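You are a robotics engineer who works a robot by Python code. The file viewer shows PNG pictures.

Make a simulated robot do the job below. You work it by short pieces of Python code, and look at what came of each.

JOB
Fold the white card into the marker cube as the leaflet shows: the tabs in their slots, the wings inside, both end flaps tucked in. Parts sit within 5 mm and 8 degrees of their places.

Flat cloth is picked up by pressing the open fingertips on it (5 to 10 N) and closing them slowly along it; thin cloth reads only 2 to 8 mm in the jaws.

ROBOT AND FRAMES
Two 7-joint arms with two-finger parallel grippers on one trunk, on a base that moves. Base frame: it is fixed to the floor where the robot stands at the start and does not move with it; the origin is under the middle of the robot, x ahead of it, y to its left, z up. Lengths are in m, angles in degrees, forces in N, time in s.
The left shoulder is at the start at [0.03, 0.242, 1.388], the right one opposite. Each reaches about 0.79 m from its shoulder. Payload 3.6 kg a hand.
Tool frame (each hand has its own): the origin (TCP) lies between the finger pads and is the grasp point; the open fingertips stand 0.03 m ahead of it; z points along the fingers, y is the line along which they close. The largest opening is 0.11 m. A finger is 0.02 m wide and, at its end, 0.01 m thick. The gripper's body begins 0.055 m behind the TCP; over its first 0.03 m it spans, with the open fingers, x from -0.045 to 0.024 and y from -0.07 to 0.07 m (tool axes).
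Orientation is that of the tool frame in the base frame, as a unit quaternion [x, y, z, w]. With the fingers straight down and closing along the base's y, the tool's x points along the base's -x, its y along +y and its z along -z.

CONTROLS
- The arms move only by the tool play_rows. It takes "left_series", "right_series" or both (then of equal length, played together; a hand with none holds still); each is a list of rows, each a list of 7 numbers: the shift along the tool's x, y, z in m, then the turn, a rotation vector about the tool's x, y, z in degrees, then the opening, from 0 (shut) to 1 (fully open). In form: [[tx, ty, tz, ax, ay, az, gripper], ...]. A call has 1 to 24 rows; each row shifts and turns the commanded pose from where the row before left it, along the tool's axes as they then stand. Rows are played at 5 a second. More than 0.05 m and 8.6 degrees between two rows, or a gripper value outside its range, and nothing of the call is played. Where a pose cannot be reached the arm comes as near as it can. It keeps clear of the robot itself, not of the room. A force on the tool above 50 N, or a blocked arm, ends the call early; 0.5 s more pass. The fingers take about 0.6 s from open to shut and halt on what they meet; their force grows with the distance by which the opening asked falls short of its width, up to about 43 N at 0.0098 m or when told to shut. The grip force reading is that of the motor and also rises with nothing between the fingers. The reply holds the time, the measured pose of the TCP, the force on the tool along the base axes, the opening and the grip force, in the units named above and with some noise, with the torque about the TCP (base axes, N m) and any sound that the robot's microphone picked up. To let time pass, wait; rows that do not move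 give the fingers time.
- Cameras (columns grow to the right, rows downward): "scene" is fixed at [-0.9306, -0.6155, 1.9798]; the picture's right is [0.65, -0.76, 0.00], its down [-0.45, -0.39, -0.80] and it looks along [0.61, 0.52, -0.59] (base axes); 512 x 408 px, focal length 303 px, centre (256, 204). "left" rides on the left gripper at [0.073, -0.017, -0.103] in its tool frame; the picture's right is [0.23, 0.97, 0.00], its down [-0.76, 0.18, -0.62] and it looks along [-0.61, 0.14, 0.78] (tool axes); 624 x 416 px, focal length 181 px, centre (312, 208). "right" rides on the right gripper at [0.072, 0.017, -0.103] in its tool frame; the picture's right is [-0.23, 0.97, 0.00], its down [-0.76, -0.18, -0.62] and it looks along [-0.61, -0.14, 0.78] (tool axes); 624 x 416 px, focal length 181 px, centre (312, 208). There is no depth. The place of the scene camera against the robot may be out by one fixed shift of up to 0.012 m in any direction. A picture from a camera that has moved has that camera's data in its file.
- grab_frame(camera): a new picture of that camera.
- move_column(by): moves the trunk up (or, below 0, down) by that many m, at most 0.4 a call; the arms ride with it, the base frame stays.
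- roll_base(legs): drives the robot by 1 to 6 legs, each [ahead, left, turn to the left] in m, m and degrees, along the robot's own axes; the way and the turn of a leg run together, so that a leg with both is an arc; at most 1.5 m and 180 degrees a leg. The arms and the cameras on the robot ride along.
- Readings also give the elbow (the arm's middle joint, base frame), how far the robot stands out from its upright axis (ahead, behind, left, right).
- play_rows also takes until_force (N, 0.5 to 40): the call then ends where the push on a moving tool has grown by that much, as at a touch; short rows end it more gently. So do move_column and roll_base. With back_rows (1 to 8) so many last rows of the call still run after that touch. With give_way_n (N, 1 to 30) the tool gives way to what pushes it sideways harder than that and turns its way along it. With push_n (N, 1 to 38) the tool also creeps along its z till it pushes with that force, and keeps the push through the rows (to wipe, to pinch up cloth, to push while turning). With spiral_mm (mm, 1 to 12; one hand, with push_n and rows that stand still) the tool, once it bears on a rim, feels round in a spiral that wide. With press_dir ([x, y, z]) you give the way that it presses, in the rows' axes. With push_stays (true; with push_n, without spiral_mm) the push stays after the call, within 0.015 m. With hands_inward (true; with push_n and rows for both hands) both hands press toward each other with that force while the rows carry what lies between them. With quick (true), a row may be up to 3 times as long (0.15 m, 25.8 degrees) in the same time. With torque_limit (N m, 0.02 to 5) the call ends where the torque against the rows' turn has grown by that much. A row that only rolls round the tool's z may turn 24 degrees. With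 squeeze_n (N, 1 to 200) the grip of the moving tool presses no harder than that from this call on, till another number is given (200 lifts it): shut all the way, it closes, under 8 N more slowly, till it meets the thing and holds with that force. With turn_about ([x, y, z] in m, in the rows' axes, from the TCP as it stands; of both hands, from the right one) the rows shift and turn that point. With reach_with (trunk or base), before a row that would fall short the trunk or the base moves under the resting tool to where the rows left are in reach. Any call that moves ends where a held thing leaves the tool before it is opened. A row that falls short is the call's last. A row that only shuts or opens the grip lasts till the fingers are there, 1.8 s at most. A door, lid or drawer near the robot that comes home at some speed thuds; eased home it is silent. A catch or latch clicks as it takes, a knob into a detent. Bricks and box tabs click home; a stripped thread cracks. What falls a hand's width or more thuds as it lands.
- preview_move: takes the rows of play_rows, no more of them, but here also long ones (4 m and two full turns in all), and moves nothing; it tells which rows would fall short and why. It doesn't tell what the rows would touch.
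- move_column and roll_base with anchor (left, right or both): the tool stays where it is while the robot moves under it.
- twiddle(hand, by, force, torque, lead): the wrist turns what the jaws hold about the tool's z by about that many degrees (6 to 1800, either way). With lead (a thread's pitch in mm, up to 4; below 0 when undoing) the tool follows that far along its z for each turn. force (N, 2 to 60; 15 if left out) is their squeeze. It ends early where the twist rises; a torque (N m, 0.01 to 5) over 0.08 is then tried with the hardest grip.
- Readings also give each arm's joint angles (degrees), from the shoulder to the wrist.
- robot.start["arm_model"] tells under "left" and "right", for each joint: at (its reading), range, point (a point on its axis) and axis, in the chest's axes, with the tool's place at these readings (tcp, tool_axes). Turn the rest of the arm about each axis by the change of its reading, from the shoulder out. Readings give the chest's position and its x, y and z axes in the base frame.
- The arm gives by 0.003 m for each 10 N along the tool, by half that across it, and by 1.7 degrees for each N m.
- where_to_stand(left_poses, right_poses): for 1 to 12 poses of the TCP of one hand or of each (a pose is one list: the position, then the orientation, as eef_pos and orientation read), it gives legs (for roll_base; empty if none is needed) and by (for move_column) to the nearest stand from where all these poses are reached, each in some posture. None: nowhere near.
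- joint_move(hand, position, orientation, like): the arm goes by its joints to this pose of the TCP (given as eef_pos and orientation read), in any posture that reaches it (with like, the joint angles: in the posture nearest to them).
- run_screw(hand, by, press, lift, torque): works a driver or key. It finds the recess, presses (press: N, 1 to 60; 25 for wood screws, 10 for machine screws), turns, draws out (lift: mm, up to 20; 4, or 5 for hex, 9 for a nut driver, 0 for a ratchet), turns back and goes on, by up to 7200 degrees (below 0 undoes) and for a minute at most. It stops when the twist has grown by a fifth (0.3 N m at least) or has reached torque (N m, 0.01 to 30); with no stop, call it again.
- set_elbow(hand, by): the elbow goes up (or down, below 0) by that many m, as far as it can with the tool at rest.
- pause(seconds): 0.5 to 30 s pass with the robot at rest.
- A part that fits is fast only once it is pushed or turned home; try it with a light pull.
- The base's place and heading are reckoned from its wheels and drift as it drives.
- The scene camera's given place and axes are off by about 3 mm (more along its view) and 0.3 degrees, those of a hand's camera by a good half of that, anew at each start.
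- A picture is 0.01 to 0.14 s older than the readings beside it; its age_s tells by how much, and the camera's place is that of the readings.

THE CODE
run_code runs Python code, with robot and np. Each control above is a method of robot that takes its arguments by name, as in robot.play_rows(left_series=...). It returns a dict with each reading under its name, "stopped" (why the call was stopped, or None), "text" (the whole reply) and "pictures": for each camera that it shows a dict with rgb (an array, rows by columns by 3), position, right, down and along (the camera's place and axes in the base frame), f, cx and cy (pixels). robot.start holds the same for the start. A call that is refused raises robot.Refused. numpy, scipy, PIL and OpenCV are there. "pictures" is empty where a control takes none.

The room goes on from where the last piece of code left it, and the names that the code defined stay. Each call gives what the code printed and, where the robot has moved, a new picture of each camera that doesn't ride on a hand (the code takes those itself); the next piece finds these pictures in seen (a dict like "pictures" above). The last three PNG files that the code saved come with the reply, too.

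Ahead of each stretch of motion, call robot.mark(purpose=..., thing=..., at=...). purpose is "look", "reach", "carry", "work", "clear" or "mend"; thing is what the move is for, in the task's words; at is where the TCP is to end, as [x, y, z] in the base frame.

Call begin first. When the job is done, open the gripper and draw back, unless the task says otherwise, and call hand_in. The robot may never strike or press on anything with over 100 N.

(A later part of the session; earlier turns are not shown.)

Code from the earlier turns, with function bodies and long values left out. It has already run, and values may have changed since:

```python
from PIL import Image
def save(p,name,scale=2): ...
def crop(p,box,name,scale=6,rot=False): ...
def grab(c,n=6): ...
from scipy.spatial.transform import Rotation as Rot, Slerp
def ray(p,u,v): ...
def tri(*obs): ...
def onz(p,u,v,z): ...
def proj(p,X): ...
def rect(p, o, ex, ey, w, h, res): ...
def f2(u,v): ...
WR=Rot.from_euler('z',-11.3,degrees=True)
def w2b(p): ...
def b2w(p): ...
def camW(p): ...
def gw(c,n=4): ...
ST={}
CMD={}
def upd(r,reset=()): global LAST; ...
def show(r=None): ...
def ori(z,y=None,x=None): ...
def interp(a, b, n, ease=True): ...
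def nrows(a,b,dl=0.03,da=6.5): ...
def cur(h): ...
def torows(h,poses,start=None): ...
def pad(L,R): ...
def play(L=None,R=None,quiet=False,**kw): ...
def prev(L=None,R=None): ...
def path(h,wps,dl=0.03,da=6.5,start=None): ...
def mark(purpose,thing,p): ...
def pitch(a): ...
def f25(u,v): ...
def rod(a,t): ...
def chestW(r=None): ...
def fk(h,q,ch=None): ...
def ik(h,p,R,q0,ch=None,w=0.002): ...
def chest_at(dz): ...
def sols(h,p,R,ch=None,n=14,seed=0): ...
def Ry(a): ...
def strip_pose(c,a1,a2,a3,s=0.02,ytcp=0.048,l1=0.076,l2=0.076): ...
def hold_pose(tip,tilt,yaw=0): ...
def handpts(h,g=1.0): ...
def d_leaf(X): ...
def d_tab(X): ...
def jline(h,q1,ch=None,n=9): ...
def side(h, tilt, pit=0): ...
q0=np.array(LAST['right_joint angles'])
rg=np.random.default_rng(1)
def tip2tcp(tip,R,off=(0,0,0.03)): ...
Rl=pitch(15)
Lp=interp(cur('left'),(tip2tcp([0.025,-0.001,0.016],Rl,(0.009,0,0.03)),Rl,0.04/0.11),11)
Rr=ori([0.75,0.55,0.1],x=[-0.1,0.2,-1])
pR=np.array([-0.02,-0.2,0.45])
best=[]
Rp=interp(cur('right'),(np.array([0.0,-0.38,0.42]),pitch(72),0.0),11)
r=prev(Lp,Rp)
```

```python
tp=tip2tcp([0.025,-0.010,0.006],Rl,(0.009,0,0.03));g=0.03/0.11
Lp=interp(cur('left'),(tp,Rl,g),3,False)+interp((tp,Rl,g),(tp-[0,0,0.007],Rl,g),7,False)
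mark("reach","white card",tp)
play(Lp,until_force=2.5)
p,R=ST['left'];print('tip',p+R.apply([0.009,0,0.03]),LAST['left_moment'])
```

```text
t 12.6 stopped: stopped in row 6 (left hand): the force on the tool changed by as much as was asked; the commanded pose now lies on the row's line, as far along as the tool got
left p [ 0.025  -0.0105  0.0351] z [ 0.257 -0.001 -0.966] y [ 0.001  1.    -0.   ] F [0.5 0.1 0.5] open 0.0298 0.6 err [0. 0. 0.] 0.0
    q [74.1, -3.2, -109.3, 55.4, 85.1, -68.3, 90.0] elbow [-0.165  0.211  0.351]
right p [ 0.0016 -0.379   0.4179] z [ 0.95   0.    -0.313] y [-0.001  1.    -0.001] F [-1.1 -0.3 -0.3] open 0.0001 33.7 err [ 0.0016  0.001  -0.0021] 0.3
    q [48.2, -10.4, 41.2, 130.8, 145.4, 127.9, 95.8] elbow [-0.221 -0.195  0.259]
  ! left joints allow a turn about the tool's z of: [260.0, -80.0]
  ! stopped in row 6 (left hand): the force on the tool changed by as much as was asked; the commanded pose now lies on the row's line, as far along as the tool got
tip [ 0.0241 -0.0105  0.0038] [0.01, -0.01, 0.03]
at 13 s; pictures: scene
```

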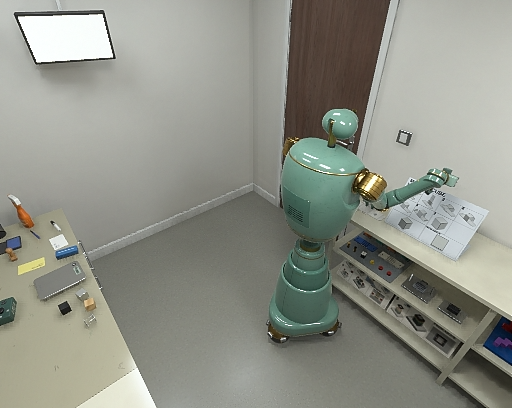

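```python
p0=ST['left'][0].copy();CMD['left']=(p0,Rl)
dn=[float(v) for v in Rl.inv().apply([0,0,-1])]
Lp=[cur('left')]*2+interp(cur('left'),(p0+np.array([-0.105,0.117,0])*0.45,Rl,g),10)
mark("carry","white card",p0+[-0.105,0.117,0])
play(Lp,push_n=4,press_dir=dn)
L5=gw('left',4)
crop(L5,(0,0,624,260),'a.png',2.5,True)
d=ST['left'][0]-p0;print(d)
Image.fromarray(rect(L5,[0.06+d[0],0.15+d[1],0.0035],[0,-1,0],[-1,0,0],0.30,0.12,0.0002)).save('b.png')
```

```text
t 15.4 stopped: None
left p [-0.0214  0.0418  0.0351] z [ 0.257 -0.001 -0.966] y [ 0.003  1.    -0.   ] F [ 0.6 -1.6  3.4] open 0.0293 0.1 err [0. 0. 0.] 0.0
    q [76.5, 10.0, -112.7, 79.5, 77.6, -70.1, 103.9] elbow [-0.158  0.277  0.361]
right p [ 0.0016 -0.3792  0.4176] z [ 0.95   0.001 -0.311] y [-0.001  1.    -0.001] F [-0.6  0.3  0.8] open 0.0001 33.6 err [ 0.0016  0.0008 -0.0024] 0.2
    q [48.2, -10.4, 41.2, 130.7, 145.5, 127.8, 95.8] elbow [-0.221 -0.195  0.259]
  ! left joints allow a turn about the tool's z of: [280.0, -70.0]
[-0.0465  0.0523  0.    ]
at 15 s; pictures: scene, a.png, b.png
```

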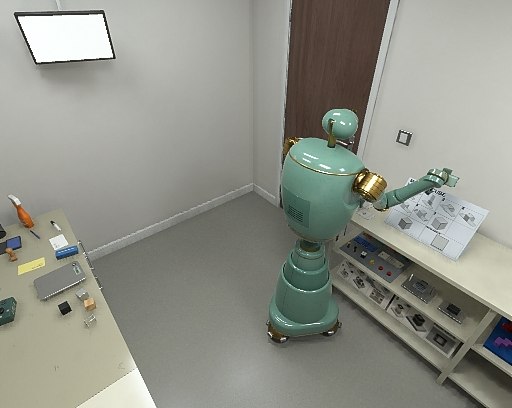

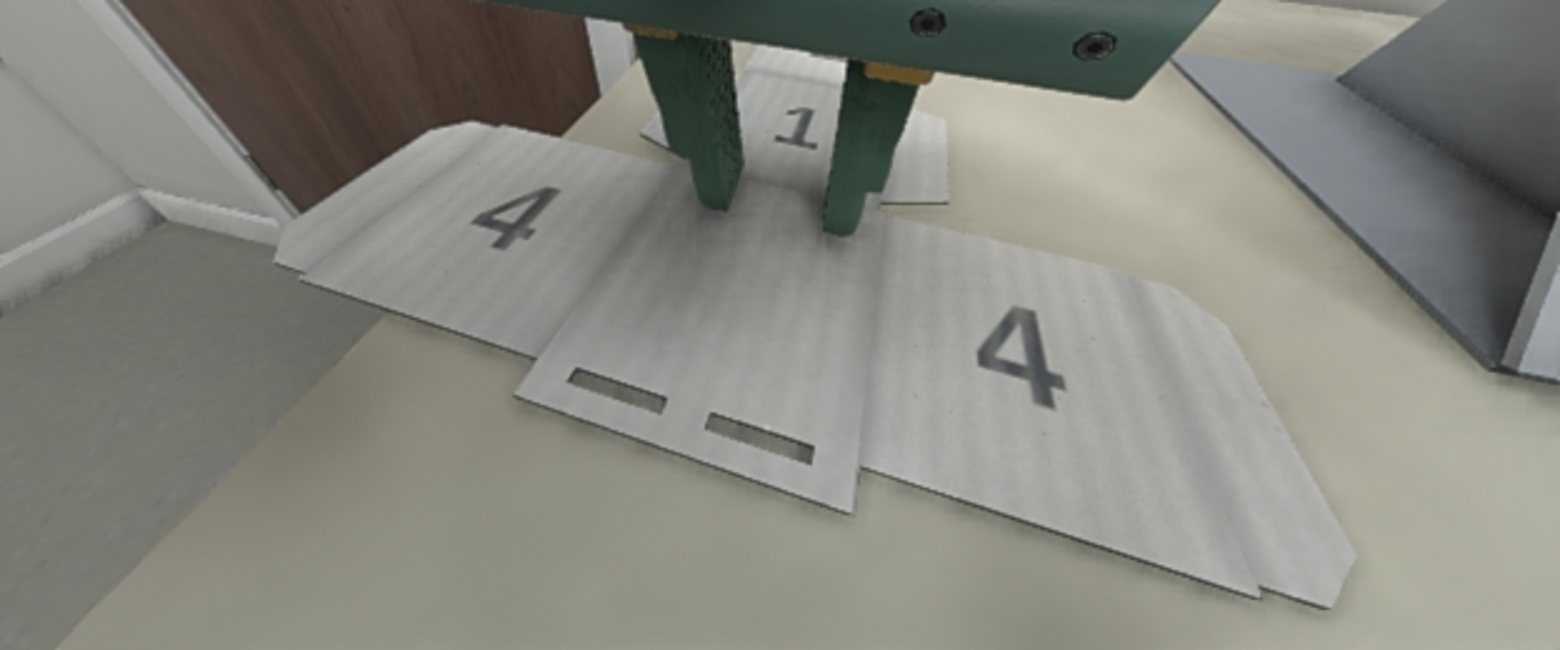

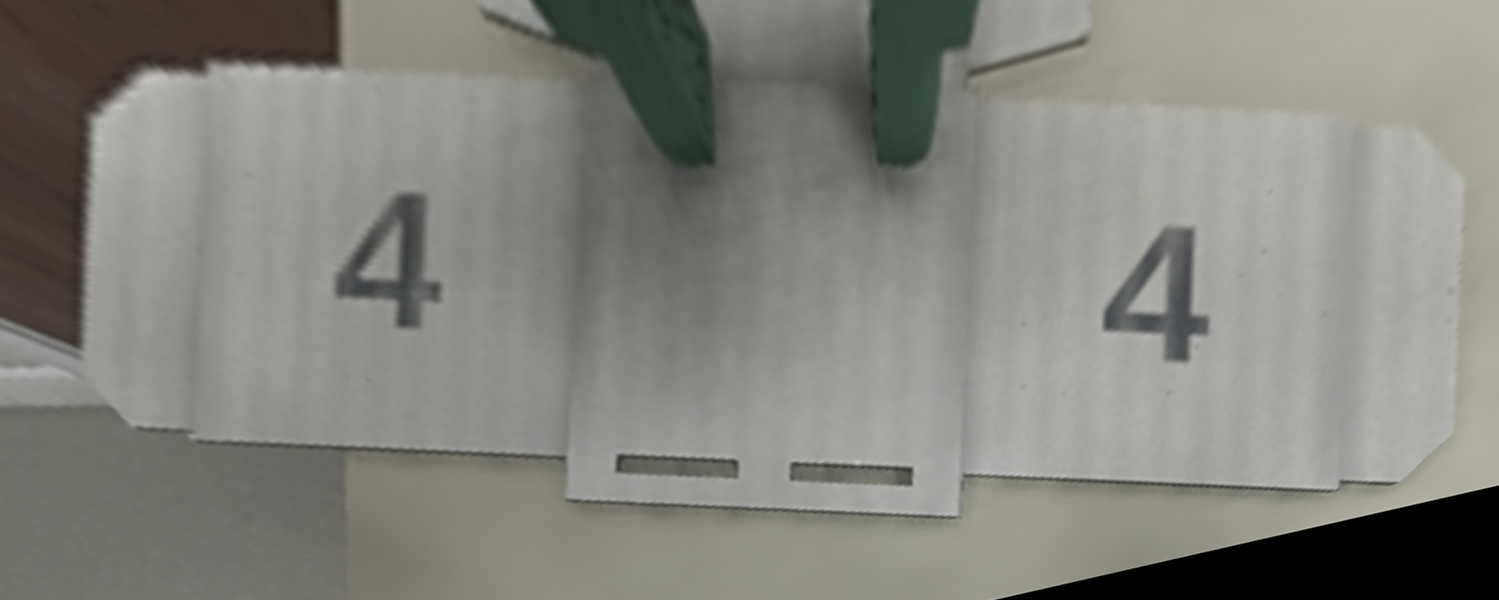

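```python
p1=ST['left'][0].copy();CMD['left']=(p1,Rl)
Rl2=Rot.from_euler('z',7.5,degrees=True)*Rl
Lp=interp(cur('left'),(p1+np.array([-0.066,0.068,0]),Rl2,g),13)
play(Lp,push_n=4,press_dir=dn)
L6=gw('left',4)
crop(L6,(0,0,624,260),'a.png',2.5,True)
Image.fromarray(rect(L6,[-0.04,0.26,0.0035],[0,-1,0],[-1,0,0],0.30,0.135,0.0002)).save('b.png')
```

```text
t 18.5 stopped: None
left p [-0.0899  0.1093  0.036 ] z [ 0.258  0.032 -0.966] y [-0.126  0.992 -0.001] F [ 0.  -1.7  4.4] open 0.0297 0.1 err [0. 0. 0.] 0.0
    q [76.6, 23.5, -116.1, 101.3, 69.0, -76.3, 123.9] elbow [-0.171  0.354  0.365]
right p [ 0.0016 -0.3792  0.4177] z [ 0.95   0.001 -0.311] y [-0.001  1.    -0.001] F [-0.5 -0.3  0. ] open 0.0001 33.2 err [ 0.0016  0.0008 -0.0023] 0.2
    q [48.2, -10.4, 41.2, 130.7, 145.5, 127.8, 95.8] elbow [-0.221 -0.195  0.259]
  ! left joints allow a turn about the tool's z of: [310.0, -50.0]
at 18 s; pictures: scene, a.png, b.png
```

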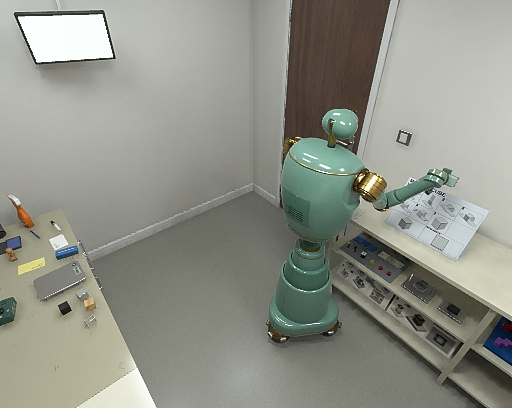

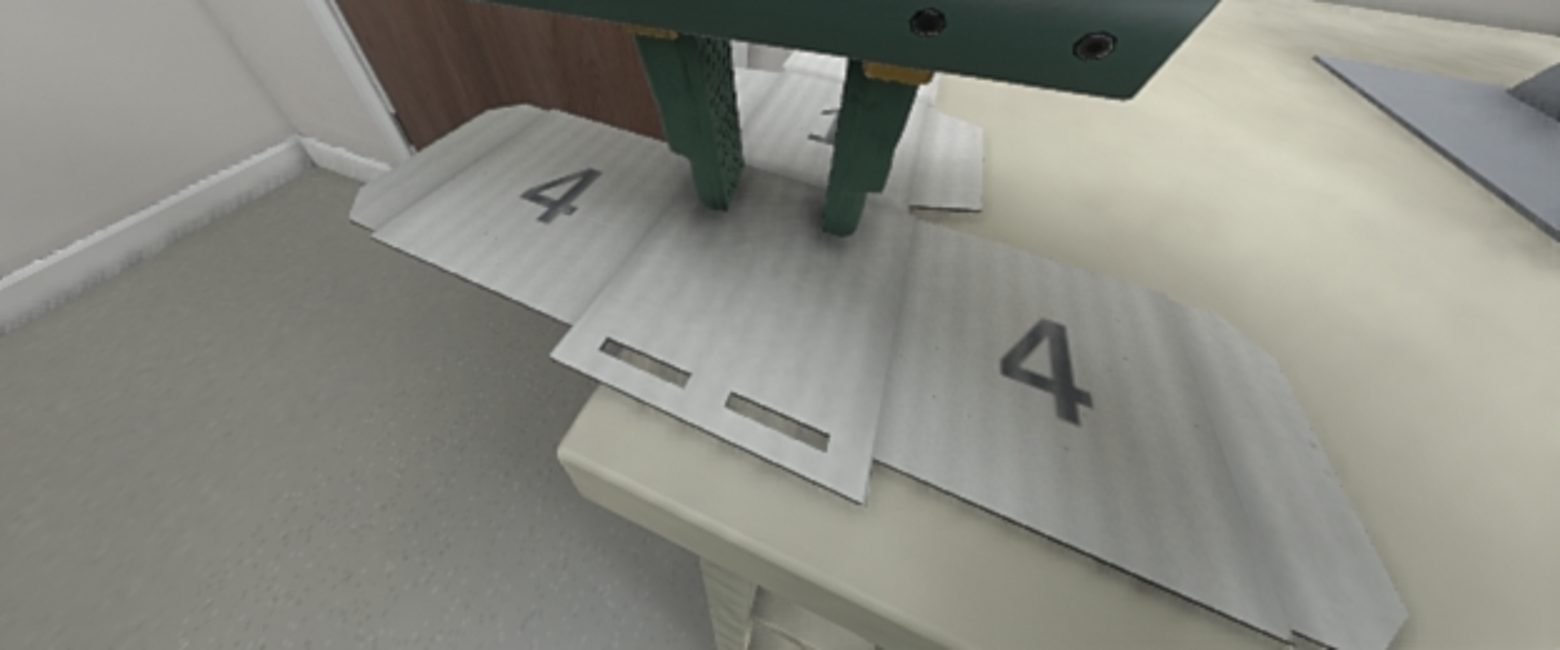

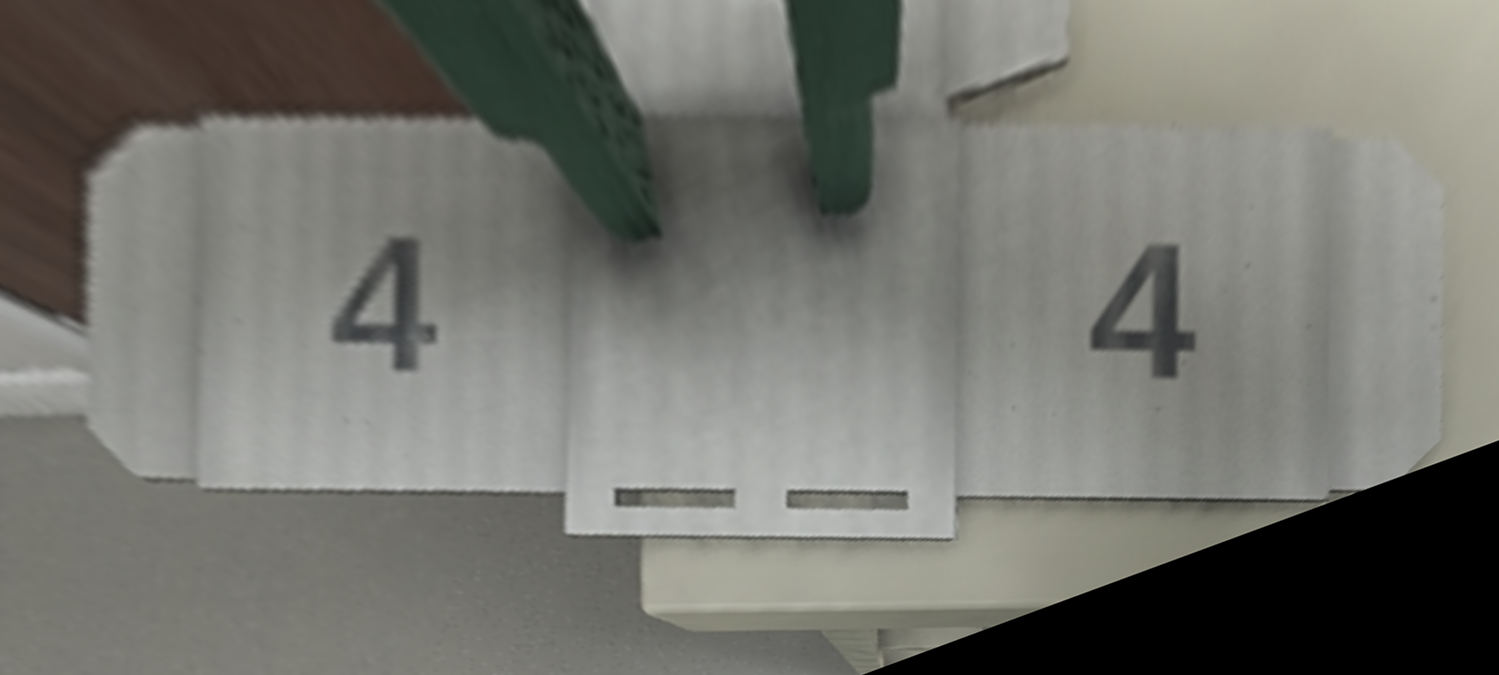

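```python
p1=ST['left'][0].copy();CMD['left']=(p1,Rl2)
Rl3=Rot.from_euler('z',4.5,degrees=True)*Rl2
Lp=interp(cur('left'),(p1+np.array([0,0.002,0]),Rl3,g),5)
play(Lp,push_n=5,press_dir=dn)
L6=gw('left',4)
Image.fromarray(rect(L6,[-0.04,0.26,0.0035],[0,-1,0],[-1,0,0],0.30,0.135,0.0002)).save('b.png')
```

```text
t 19.7 stopped: None
left p [-0.0886  0.1111  0.0356] z [ 0.255  0.052 -0.966] y [-0.206  0.979 -0.001] F [-0.1 -0.1  4.1] open 0.0297 0.0 err [0. 0. 0.] 0.0
    q [76.2, 23.3, -115.6, 101.1, 69.9, -78.1, 128.7] elbow [-0.174  0.35   0.365]
right p [ 0.0016 -0.3791  0.4178] z [ 0.95   0.    -0.313] y [-0.001  1.    -0.001] F [ 0.5  0.2 -0.9] open 0.0001 33.2 err [ 0.0016  0.0009 -0.0022] 0.3
    q [48.2, -10.4, 41.2, 130.7, 145.5, 127.8, 95.8] elbow [-0.221 -0.195  0.259]
  ! left joints allow a turn about the tool's z of: [310.0, -50.0]
at 20 s; pictures: scene, b.png
```

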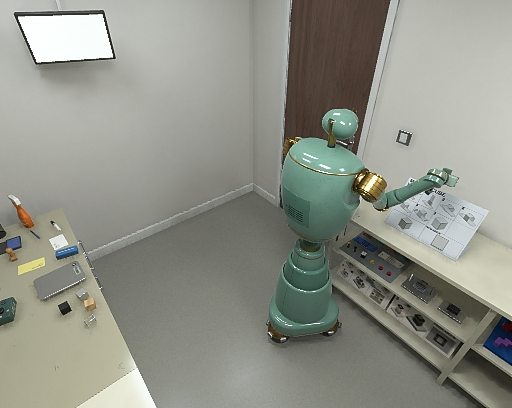

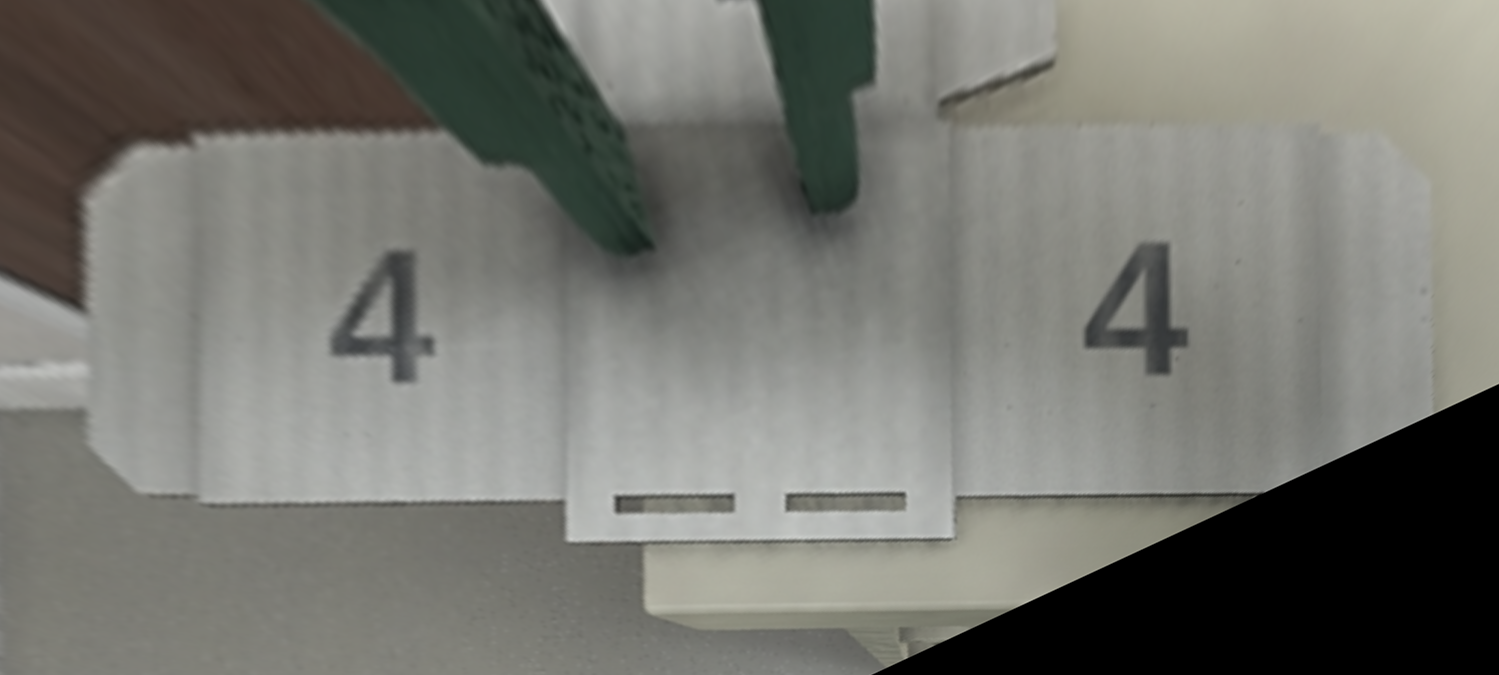

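```python
p1=ST['left'][0].copy();CMD['left']=(p1,Rl3)
Lp=interp(cur('left'),(p1+np.array([0,0.008,0]),Rl3,g),3)
play(Lp,push_n=4,press_dir=dn)
L6=gw('left',6)
Image.fromarray(rect(L6,[-0.04,0.26,0.0035],[0,-1,0],[-1,0,0],0.30,0.135,0.0002)).save('b.png')
print(LAST['left_moment'])
q0=np.array(LAST['right_joint angles'])
pR=np.array([-0.10,-0.12,0.45]);RR=side('right',45)
qR,e=ik('right',pR,RR,np.array([90,55,-85,105,100,-80,70.]));print(qR,e);jline('right',qR,n=9)
```

```text
t 20.7 stopped: None
left p [-0.089   0.1203  0.0349] z [ 0.255  0.051 -0.966] y [-0.207  0.978 -0.004] F [ 0.3 -2.3  3.7] open 0.0297 0.1 err [0. 0. 0.] 0.0
    q [76.3, 24.7, -115.7, 101.8, 69.4, -77.7, 128.2] elbow [-0.177  0.358  0.363]
right p [ 0.0015 -0.3792  0.4177] z [ 0.95   0.001 -0.311] y [-0.001  1.    -0.001] F [ 0.3 -0.5  0. ] open 0.0001 33.2 err [ 0.0015  0.0008 -0.0023] 0.2
    q [48.2, -10.4, 41.2, 130.7, 145.5, 127.8, 95.8] elbow [-0.221 -0.195  0.259]
  ! left joints allow a turn about the tool's z of: [310.0, -50.0]
[0.02, 0.02, -0.05]
[ 99.4968  57.4644 -73.1049 116.1897 146.1578 -80.021   83.1086] 0.0005872094338271673
0.0 [ 0.    -0.378  0.419] [ 0.95 -0.   -0.31] elb [-0.22 -0.19  0.26] leaf 0.198 0.249 tab 0.361
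0.12 [ 0.009 -0.412  0.55 ] [ 0.94 -0.33 -0.01] elb [-0.19 -0.23  0.29] leaf 0.293 0.24 tab 0.46
0.25 [-0.021 -0.392  0.693] [ 0.78 -0.43  0.45] elb [-0.17 -0.27  0.32] leaf 0.44 0.244 tab 0.567
0.38 [-0.08  -0.312  0.802] [ 0.48 -0.23  0.85] elb [-0.17 -0.31  0.36] leaf 0.523 0.261 tab 0.598
0.5 [-0.138 -0.193  0.839] [0.16 0.2  0.97] elb [-0.17 -0.35  0.39] leaf 0.545 0.289 tab 0.605
0.62 [-0.167 -0.081  0.794] [-0.05  0.66  0.75] elb [-0.18 -0.38  0.42] leaf 0.533 0.324 tab 0.612
0.75 [-0.159 -0.02   0.689] [-0.1   0.95  0.28] elb [-0.2  -0.42  0.45] leaf 0.478 0.364 tab 0.571
0.88 [-0.128 -0.034  0.562] [-0.05  0.96 -0.26] elb [-0.22 -0.45  0.48] leaf 0.38 0.405 tab 0.489
1.0 [-0.1  -0.12  0.45] [ 0.    0.71 -0.71] elb [-0.26 -0.48  0.49] leaf 0.27 0.426 tab 0.381
at 21 s; pictures: scene, b.png
```

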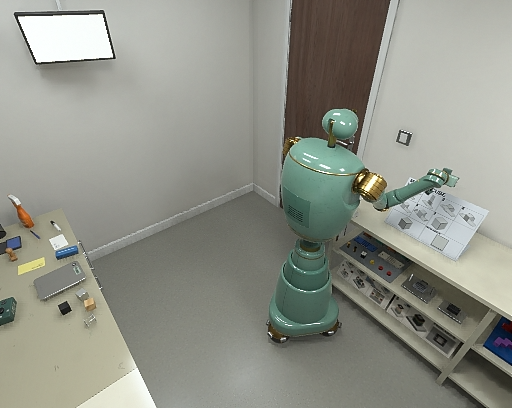

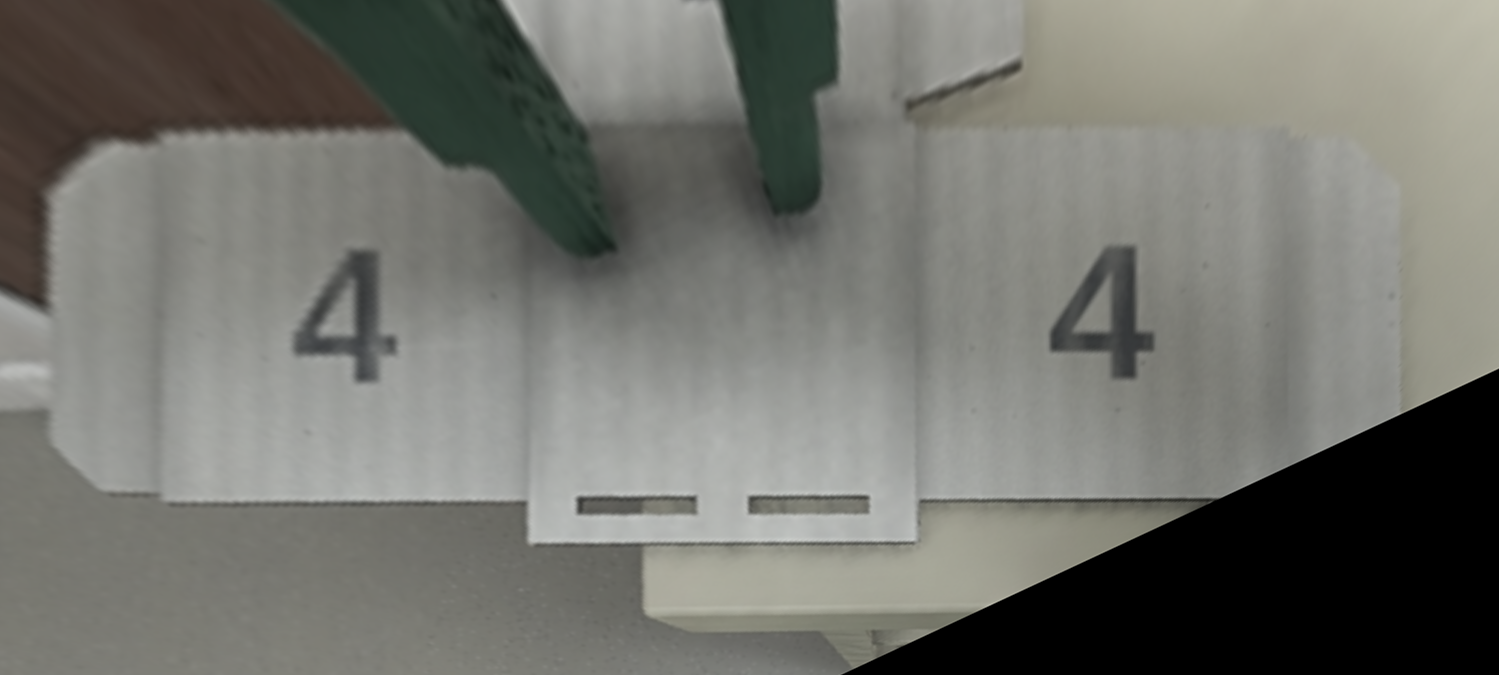

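```python
def jmove(h,p,R,like=None):
    kw={} if like is None else {'like':[float(v) for v in like]}
    r=robot.joint_move(hand=h,position=[float(v) for v in w2b(p)],orientation=[float(v) for v in (WR*R).as_quat()],**kw)
    CMD[h]=(np.array(p,float),R);upd(r,(h,) if r['stopped'] else ());show(r);return r
from scipy.interpolate import PchipInterpolator
def flow(h,wps,ns,start=None):
    # smooth path through waypoints; ns rows for each stretch
    W=[start or cur(h)]+list(wps);T=np.r_[0,np.cumsum(ns)];t=np.arange(1,T[-1]+1)
    P=PchipInterpolator(T,np.array([np.r_[w[0],w[2]] for w in W]))(t)
    Rs=Slerp(T,Rot.concatenate([w[1] for w in W]))(t)
    return [(P[i,:3],Rs[i],P[i,3]) for i in range(len(t))]
p1=ST['left'][0]
Lp=flow('left',[(p1+[0,0,0.02],Rl3,g),(np.array([0.06,0.16,0.15]),side('left',12,18),g)],[2,7])
mark("clear","white card",Lp[-1][0])
play(Lp)
L7=gw('left',6)
Image.fromarray(rect(L7,[0.20,0.26,0.0035],[0,-1,0],[-1,0,0],0.30,0.30,0.0003)).save('a.png')
mark("reach","right end flap",pR)
try: jmove('right',pR,RR,qR)
except robot.Refused as e: print('refused',e)
```

```text
t 23.2 stopped: None
left p [0.0627 0.1608 0.1469] z [ 0.308 -0.196 -0.931] y [-0.001  0.979 -0.206] F [-0.6  0.9  0. ] open 0.0298 0.0 err [ 0.0027  0.0008 -0.0031] 0.1
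    q [86.6, 33.3, -104.2, 85.9, 90.5, -60.1, 76.9] elbow [-0.18   0.399  0.424]
right p [ 0.0018 -0.3791  0.4176] z [ 0.95   0.    -0.313] y [-0.001  1.    -0.001] F [ 0.7 -1.   0. ] open 0.0001 33.1 err [ 0.0018  0.0009 -0.0024] 0.3
    q [48.2, -10.5, 41.2, 130.7, 145.5, 127.8, 95.8] elbow [-0.221 -0.195  0.259]
  ! left joints allow a turn about the tool's z of: [250.0, -90.0]
t 28.2 stopped: None
left p [0.0627 0.1609 0.1465] z [ 0.308 -0.196 -0.931] y [-0.001  0.979 -0.206] F [0.4 0.3 0. ] open 0.0298 0.1 err [ 0.0027  0.0009 -0.0035] 0.1
    q [86.2, 33.2, -104.2, 85.5, 90.2, -59.8, 76.8] elbow [-0.178  0.397  0.422]
right p [-0.1012 -0.1203  0.4507] z [-0.004  0.708 -0.706] y [0.006 0.706 0.708] F [-0.3 -1.  -0.2] open 0.0001 33.7 err [-0.0012 -0.0003  0.0007] 0.4
    q [96.5, 57.1, -70.1, 116.6, 145.2, -81.2, 84.6] elbow [-0.252 -0.48   0.488]
at 28 s; pictures: scene, a.png
```

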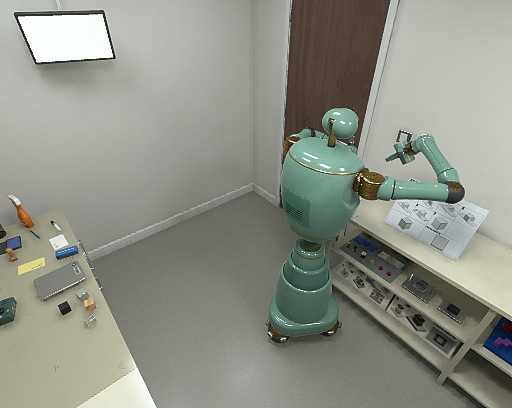

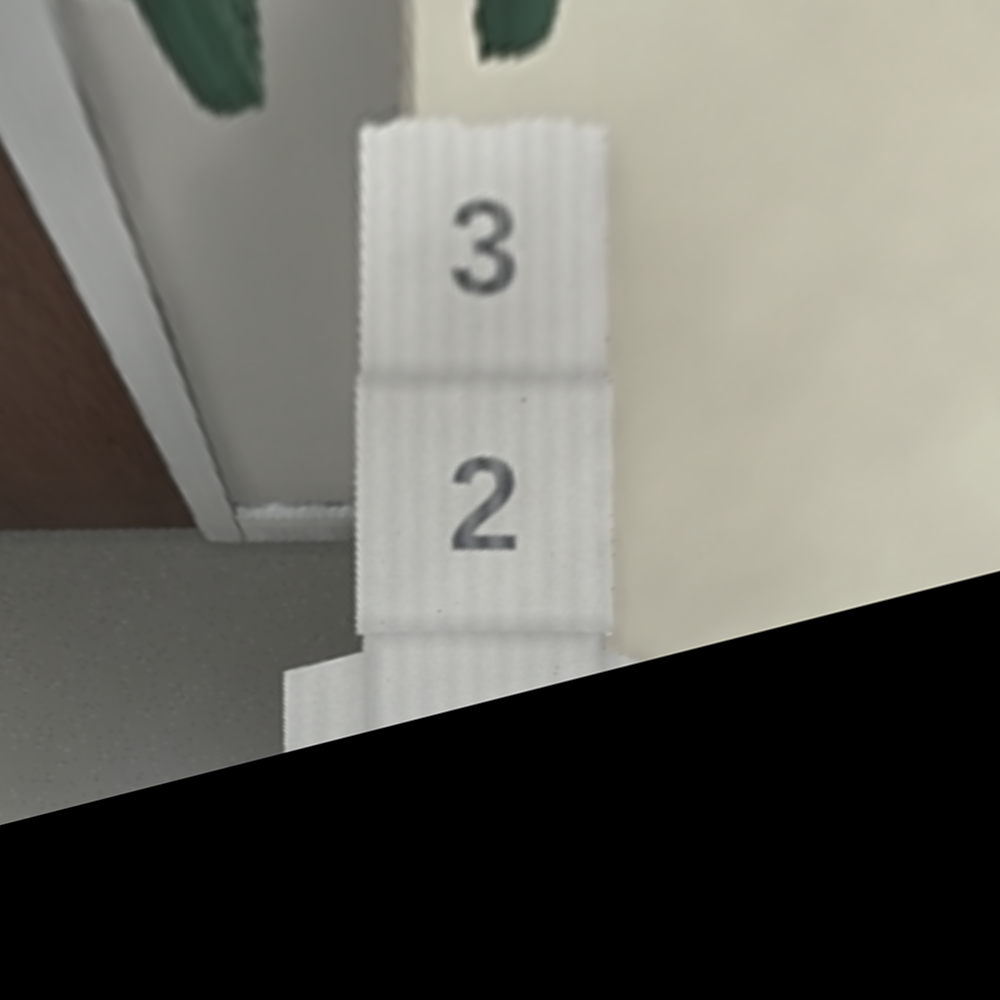

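```python
pL=np.array([0.085,0.23,0.31]);RL=side('left',75)
qL,e=ik('left',pL,RL,np.array([100,32,-118,60,-3,91,121.]));print(qL,e)
mark("reach","panel 3",pL-[0,0,0.26])
jmove('left',pL,RL,qL)
r=robot.move_column(by=-0.26);upd(r,('left','right'));show();print(chestW())
L8=gw('left');R8=gw('right')
crop(L8,(0,0,624,260),'a.png',2.5,True);crop(R8,(0,0,624,260),'b.png',2.5,True)
```

```text
[  96.9567   35.5787 -126.6071   47.8864  -13.3853   94.5983  129.3551] 0.00042556204976947
t 31.7 stopped: None
left p [0.085  0.2304 0.3093] z [ 0.003 -0.966 -0.257] y [ 0.002  0.257 -0.966] F [ 0.2 -0.2  0.7] open 0.0298 0.0 err [-0.      0.0004 -0.0007] 0.3
    q [97.3, 36.3, -125.8, 49.2, -13.7, 93.5, 130.0] elbow [-0.186  0.416  0.464]
right p [-0.1012 -0.1203  0.4507] z [-0.002  0.709 -0.706] y [0.003 0.706 0.709] F [ 0.4  0.3 -0.6] open 0.0001 33.1 err [-0.0012 -0.0003  0.0007] 0.3
    q [98.7, 57.4, -72.2, 116.5, 146.0, -80.2, 83.8] elbow [-0.254 -0.48   0.489]
t 35.5 stopped: None
left p [0.0834 0.23   0.0501] z [ 0.003 -0.965 -0.261] y [ 0.005  0.261 -0.965] F [ 0.5  0.6 -0.1] open 0.0298 0.0 err [0. 0. 0.] 0.0
    q [101.2, 60.1, -95.9, 85.3, -33.6, 73.0, 151.1] elbow [-0.18   0.508  0.173]
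right p [-0.1001 -0.1206  0.19  ] z [-0.002  0.709 -0.706] y [0.003 0.706 0.709] F [ 0.2 -1.4  0.4] open 0.0001 33.9 err [0. 0. 0.] 0.0
    q [104.7, 64.0, -54.5, 135.8, 145.2, -81.3, 99.2] elbow [-0.193 -0.504  0.206]
(array([-0.3731,  0.0091,  0.2114]), array([[ 0.937 , -0.0071,  0.3494],
       [ 0.0066,  1.    ,  0.0025],
       [-0.3494, -0.0001,  0.937 ]]))
at 35 s; pictures: scene, a.png, b.png
```

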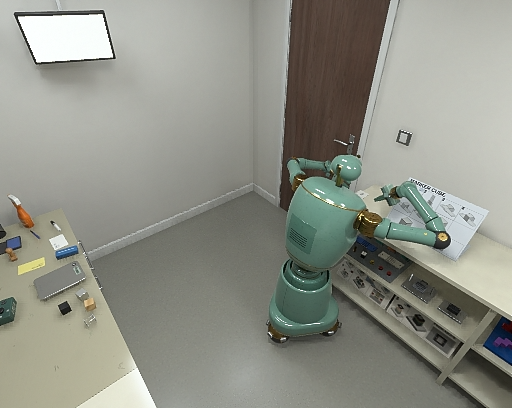

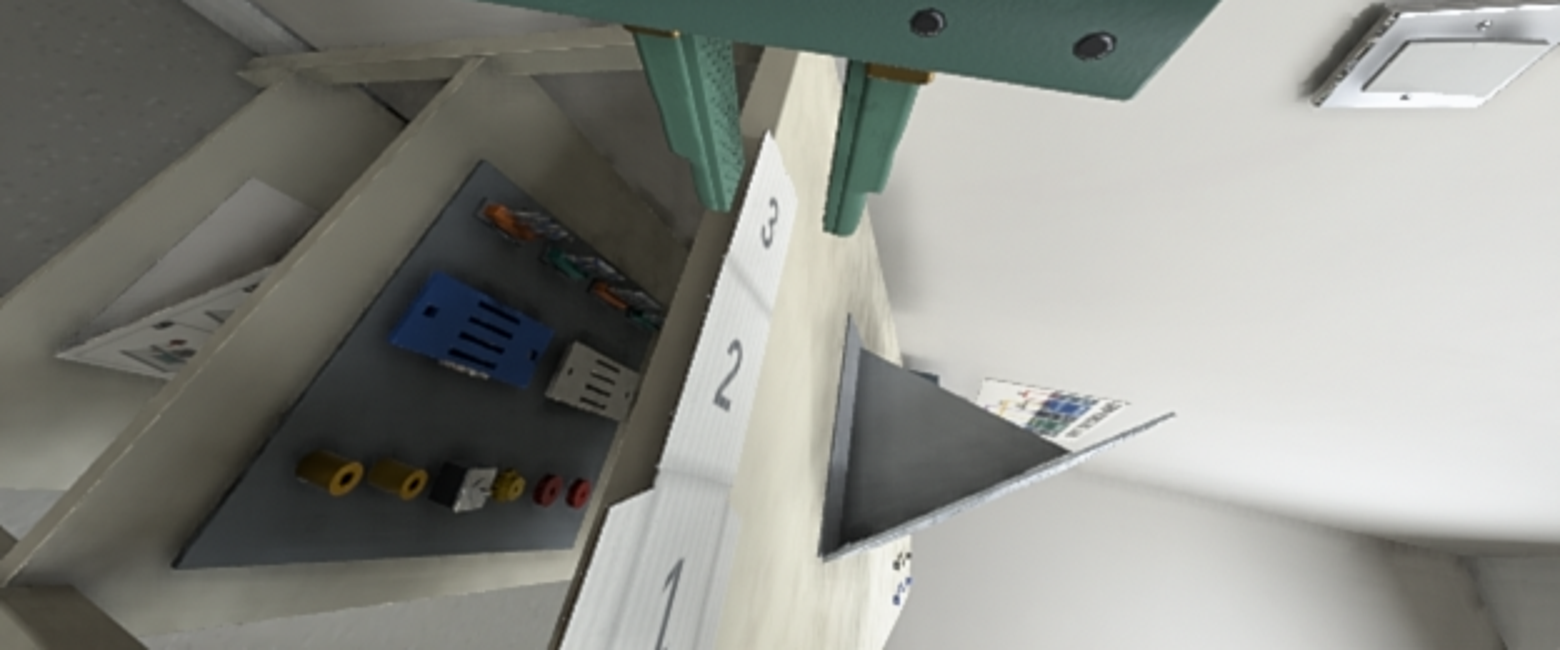

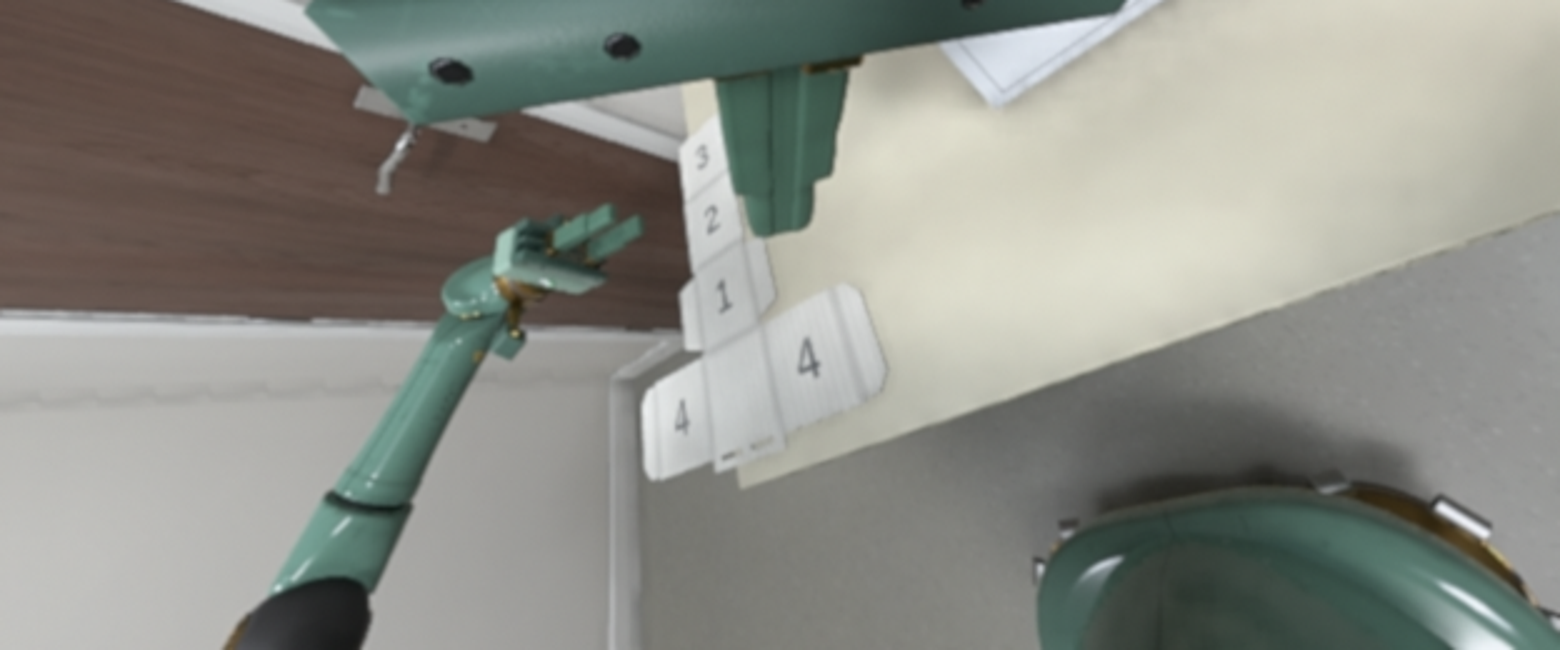

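```python
C0=np.array([-0.1038,0.1150,0.0028]);A=0.0765
def ev(a): return np.array([np.cos(np.radians(a)),0,np.sin(np.radians(a))])
SP=0.016;YT=0.0375-0.0115+0.03
def sp(a1,a2,a3,g=0):
    return (C0+[A/2,YT,0]+A*ev(a1)+A*ev(a1+a2)+SP*ev(a1+a2+a3),Ry(a1+a2+a3)*ori([0,-1,0],x=[-1,0,0]),g)
def angpath(keys,ns):
    T=np.r_[0,np.cumsum(ns)];return PchipInterpolator(T,np.array(keys,float))(np.arange(1,T[-1]+1))
def flapclear(p,R):
    X=np.array([[x,y,-0.056] for x in np.linspace(-0.045,0.024,15) for y in np.linspace(-0.075,0.075,31)]);X=p+R.apply(X)-C0
    return np.hypot(np.maximum(np.abs(X[:,0])-0.037,0),np.maximum(X[:,2],0)).min()
k1=[(0,0,0),(6,12,2),(50,18,3),(98,18,3)];k2=[(98,18,3),(93,50,3),(88,80,4),(85,74,45),(86,77,80),(88,82,100),(90,86,94)]
an1=angpath(k1,[5,8,9]);an2=angpath(k2,[6,5,6,7,6,3])
print([round(flapclear(*sp(*a)[:2]),3) for a in an2])
pre=sp(0,0,0,0.2)
prev([pre]+[sp(*a) for a in list(an1[1::3])+list(an2[::3])]+[sp(90,90,90)])
Rh=side('right',40);ph=tip2tcp(C0+[0,-0.075,0.001],Rh,(0,-0.008,0.029));print(ph)
prev(None,[(ph,Rh,0)])
```

```text
[np.float64(0.099), np.float64(0.092), np.float64(0.085), np.float64(0.077), np.float64(0.069), np.float64(0.061), np.float64(0.051), np.float64(0.039), np.float64(0.027), np.float64(0.019), np.float64(0.017), np.float64(0.018), np.float64(0.021), np.float64(0.023), np.float64(0.023), np.float64(0.02), np.float64(0.015), np.float64(0.01), np.float64(0.007), np.float64(0.006), np.float64(0.006), np.float64(0.007), np.float64(0.008), np.float64(0.01), np.float64(0.013), np.float64(0.017), np.float64(0.021), np.float64(0.025), np.float64(0.028), np.float64(0.029), np.float64(0.026), np.float64(0.024), np.float64(0.021)]
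every row is in reach
[-0.1038  0.0275  0.0312]
every row is in reach
at 35 s; pictures: scene
```

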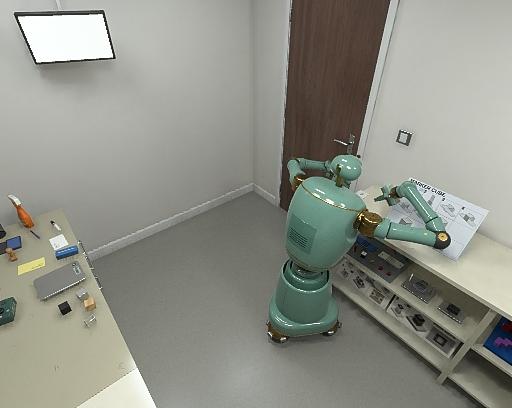

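```python
Lp=flow('left',[(pre[0]+[0,0.028,0.001],pre[1],0.22),(pre[0]+[0,0.001,0.0005],pre[1],0.22)],[6,4])
Rp=flow('right',[(ph+[0,-0.005,0.03],Rh,0),(ph+[0,0,0.005],Rh,0)],[7,3])
mark("reach","panel 3 and right end flap",pre[0])
play(Lp,Rp)
L9=gw('left');R9=gw('right')
crop(L9,(0,0,624,260),'a.png',2.5,True);crop(R9,(0,0,624,300),'b.png',2.5,True)
Image.fromarray(rect(R9,[-0.04,0.26,0.0035],[0,-1,0],[-1,0,0],0.30,0.135,0.0002)).save('c.png')
```

```text
t 38.1 stopped: None
left p [0.1053 0.1712 0.0029] z [-0.001 -1.     0.002] y [-0.003 -0.002 -1.   ] F [-0.2  0.4  0.3] open 0.0236 0.0 err [ 0.0019 -0.0008 -0.0004] 0.2
    q [86.8, 47.3, -89.9, 73.6, -21.4, 75.7, 135.5] elbow [-0.141  0.461  0.111]
right p [-0.1034  0.0284  0.037 ] z [ 0.004  0.639 -0.769] y [-0.005  0.769  0.639] F [ 0.1 -0.6  0.4] open 0.0001 33.2 err [0.0004 0.0009 0.0008] 0.4
    q [93.3, 32.9, -77.9, 134.6, 94.9, -73.9, 121.2] elbow [-0.082 -0.376  0.128]
  ! left joints allow a turn about the tool's z of: [330.0, -60.0]
  ! right joints allow a turn about the tool's z of: [50.0, -290.0]
at 38 s; pictures: scene, a.png, b.png, c.png
```

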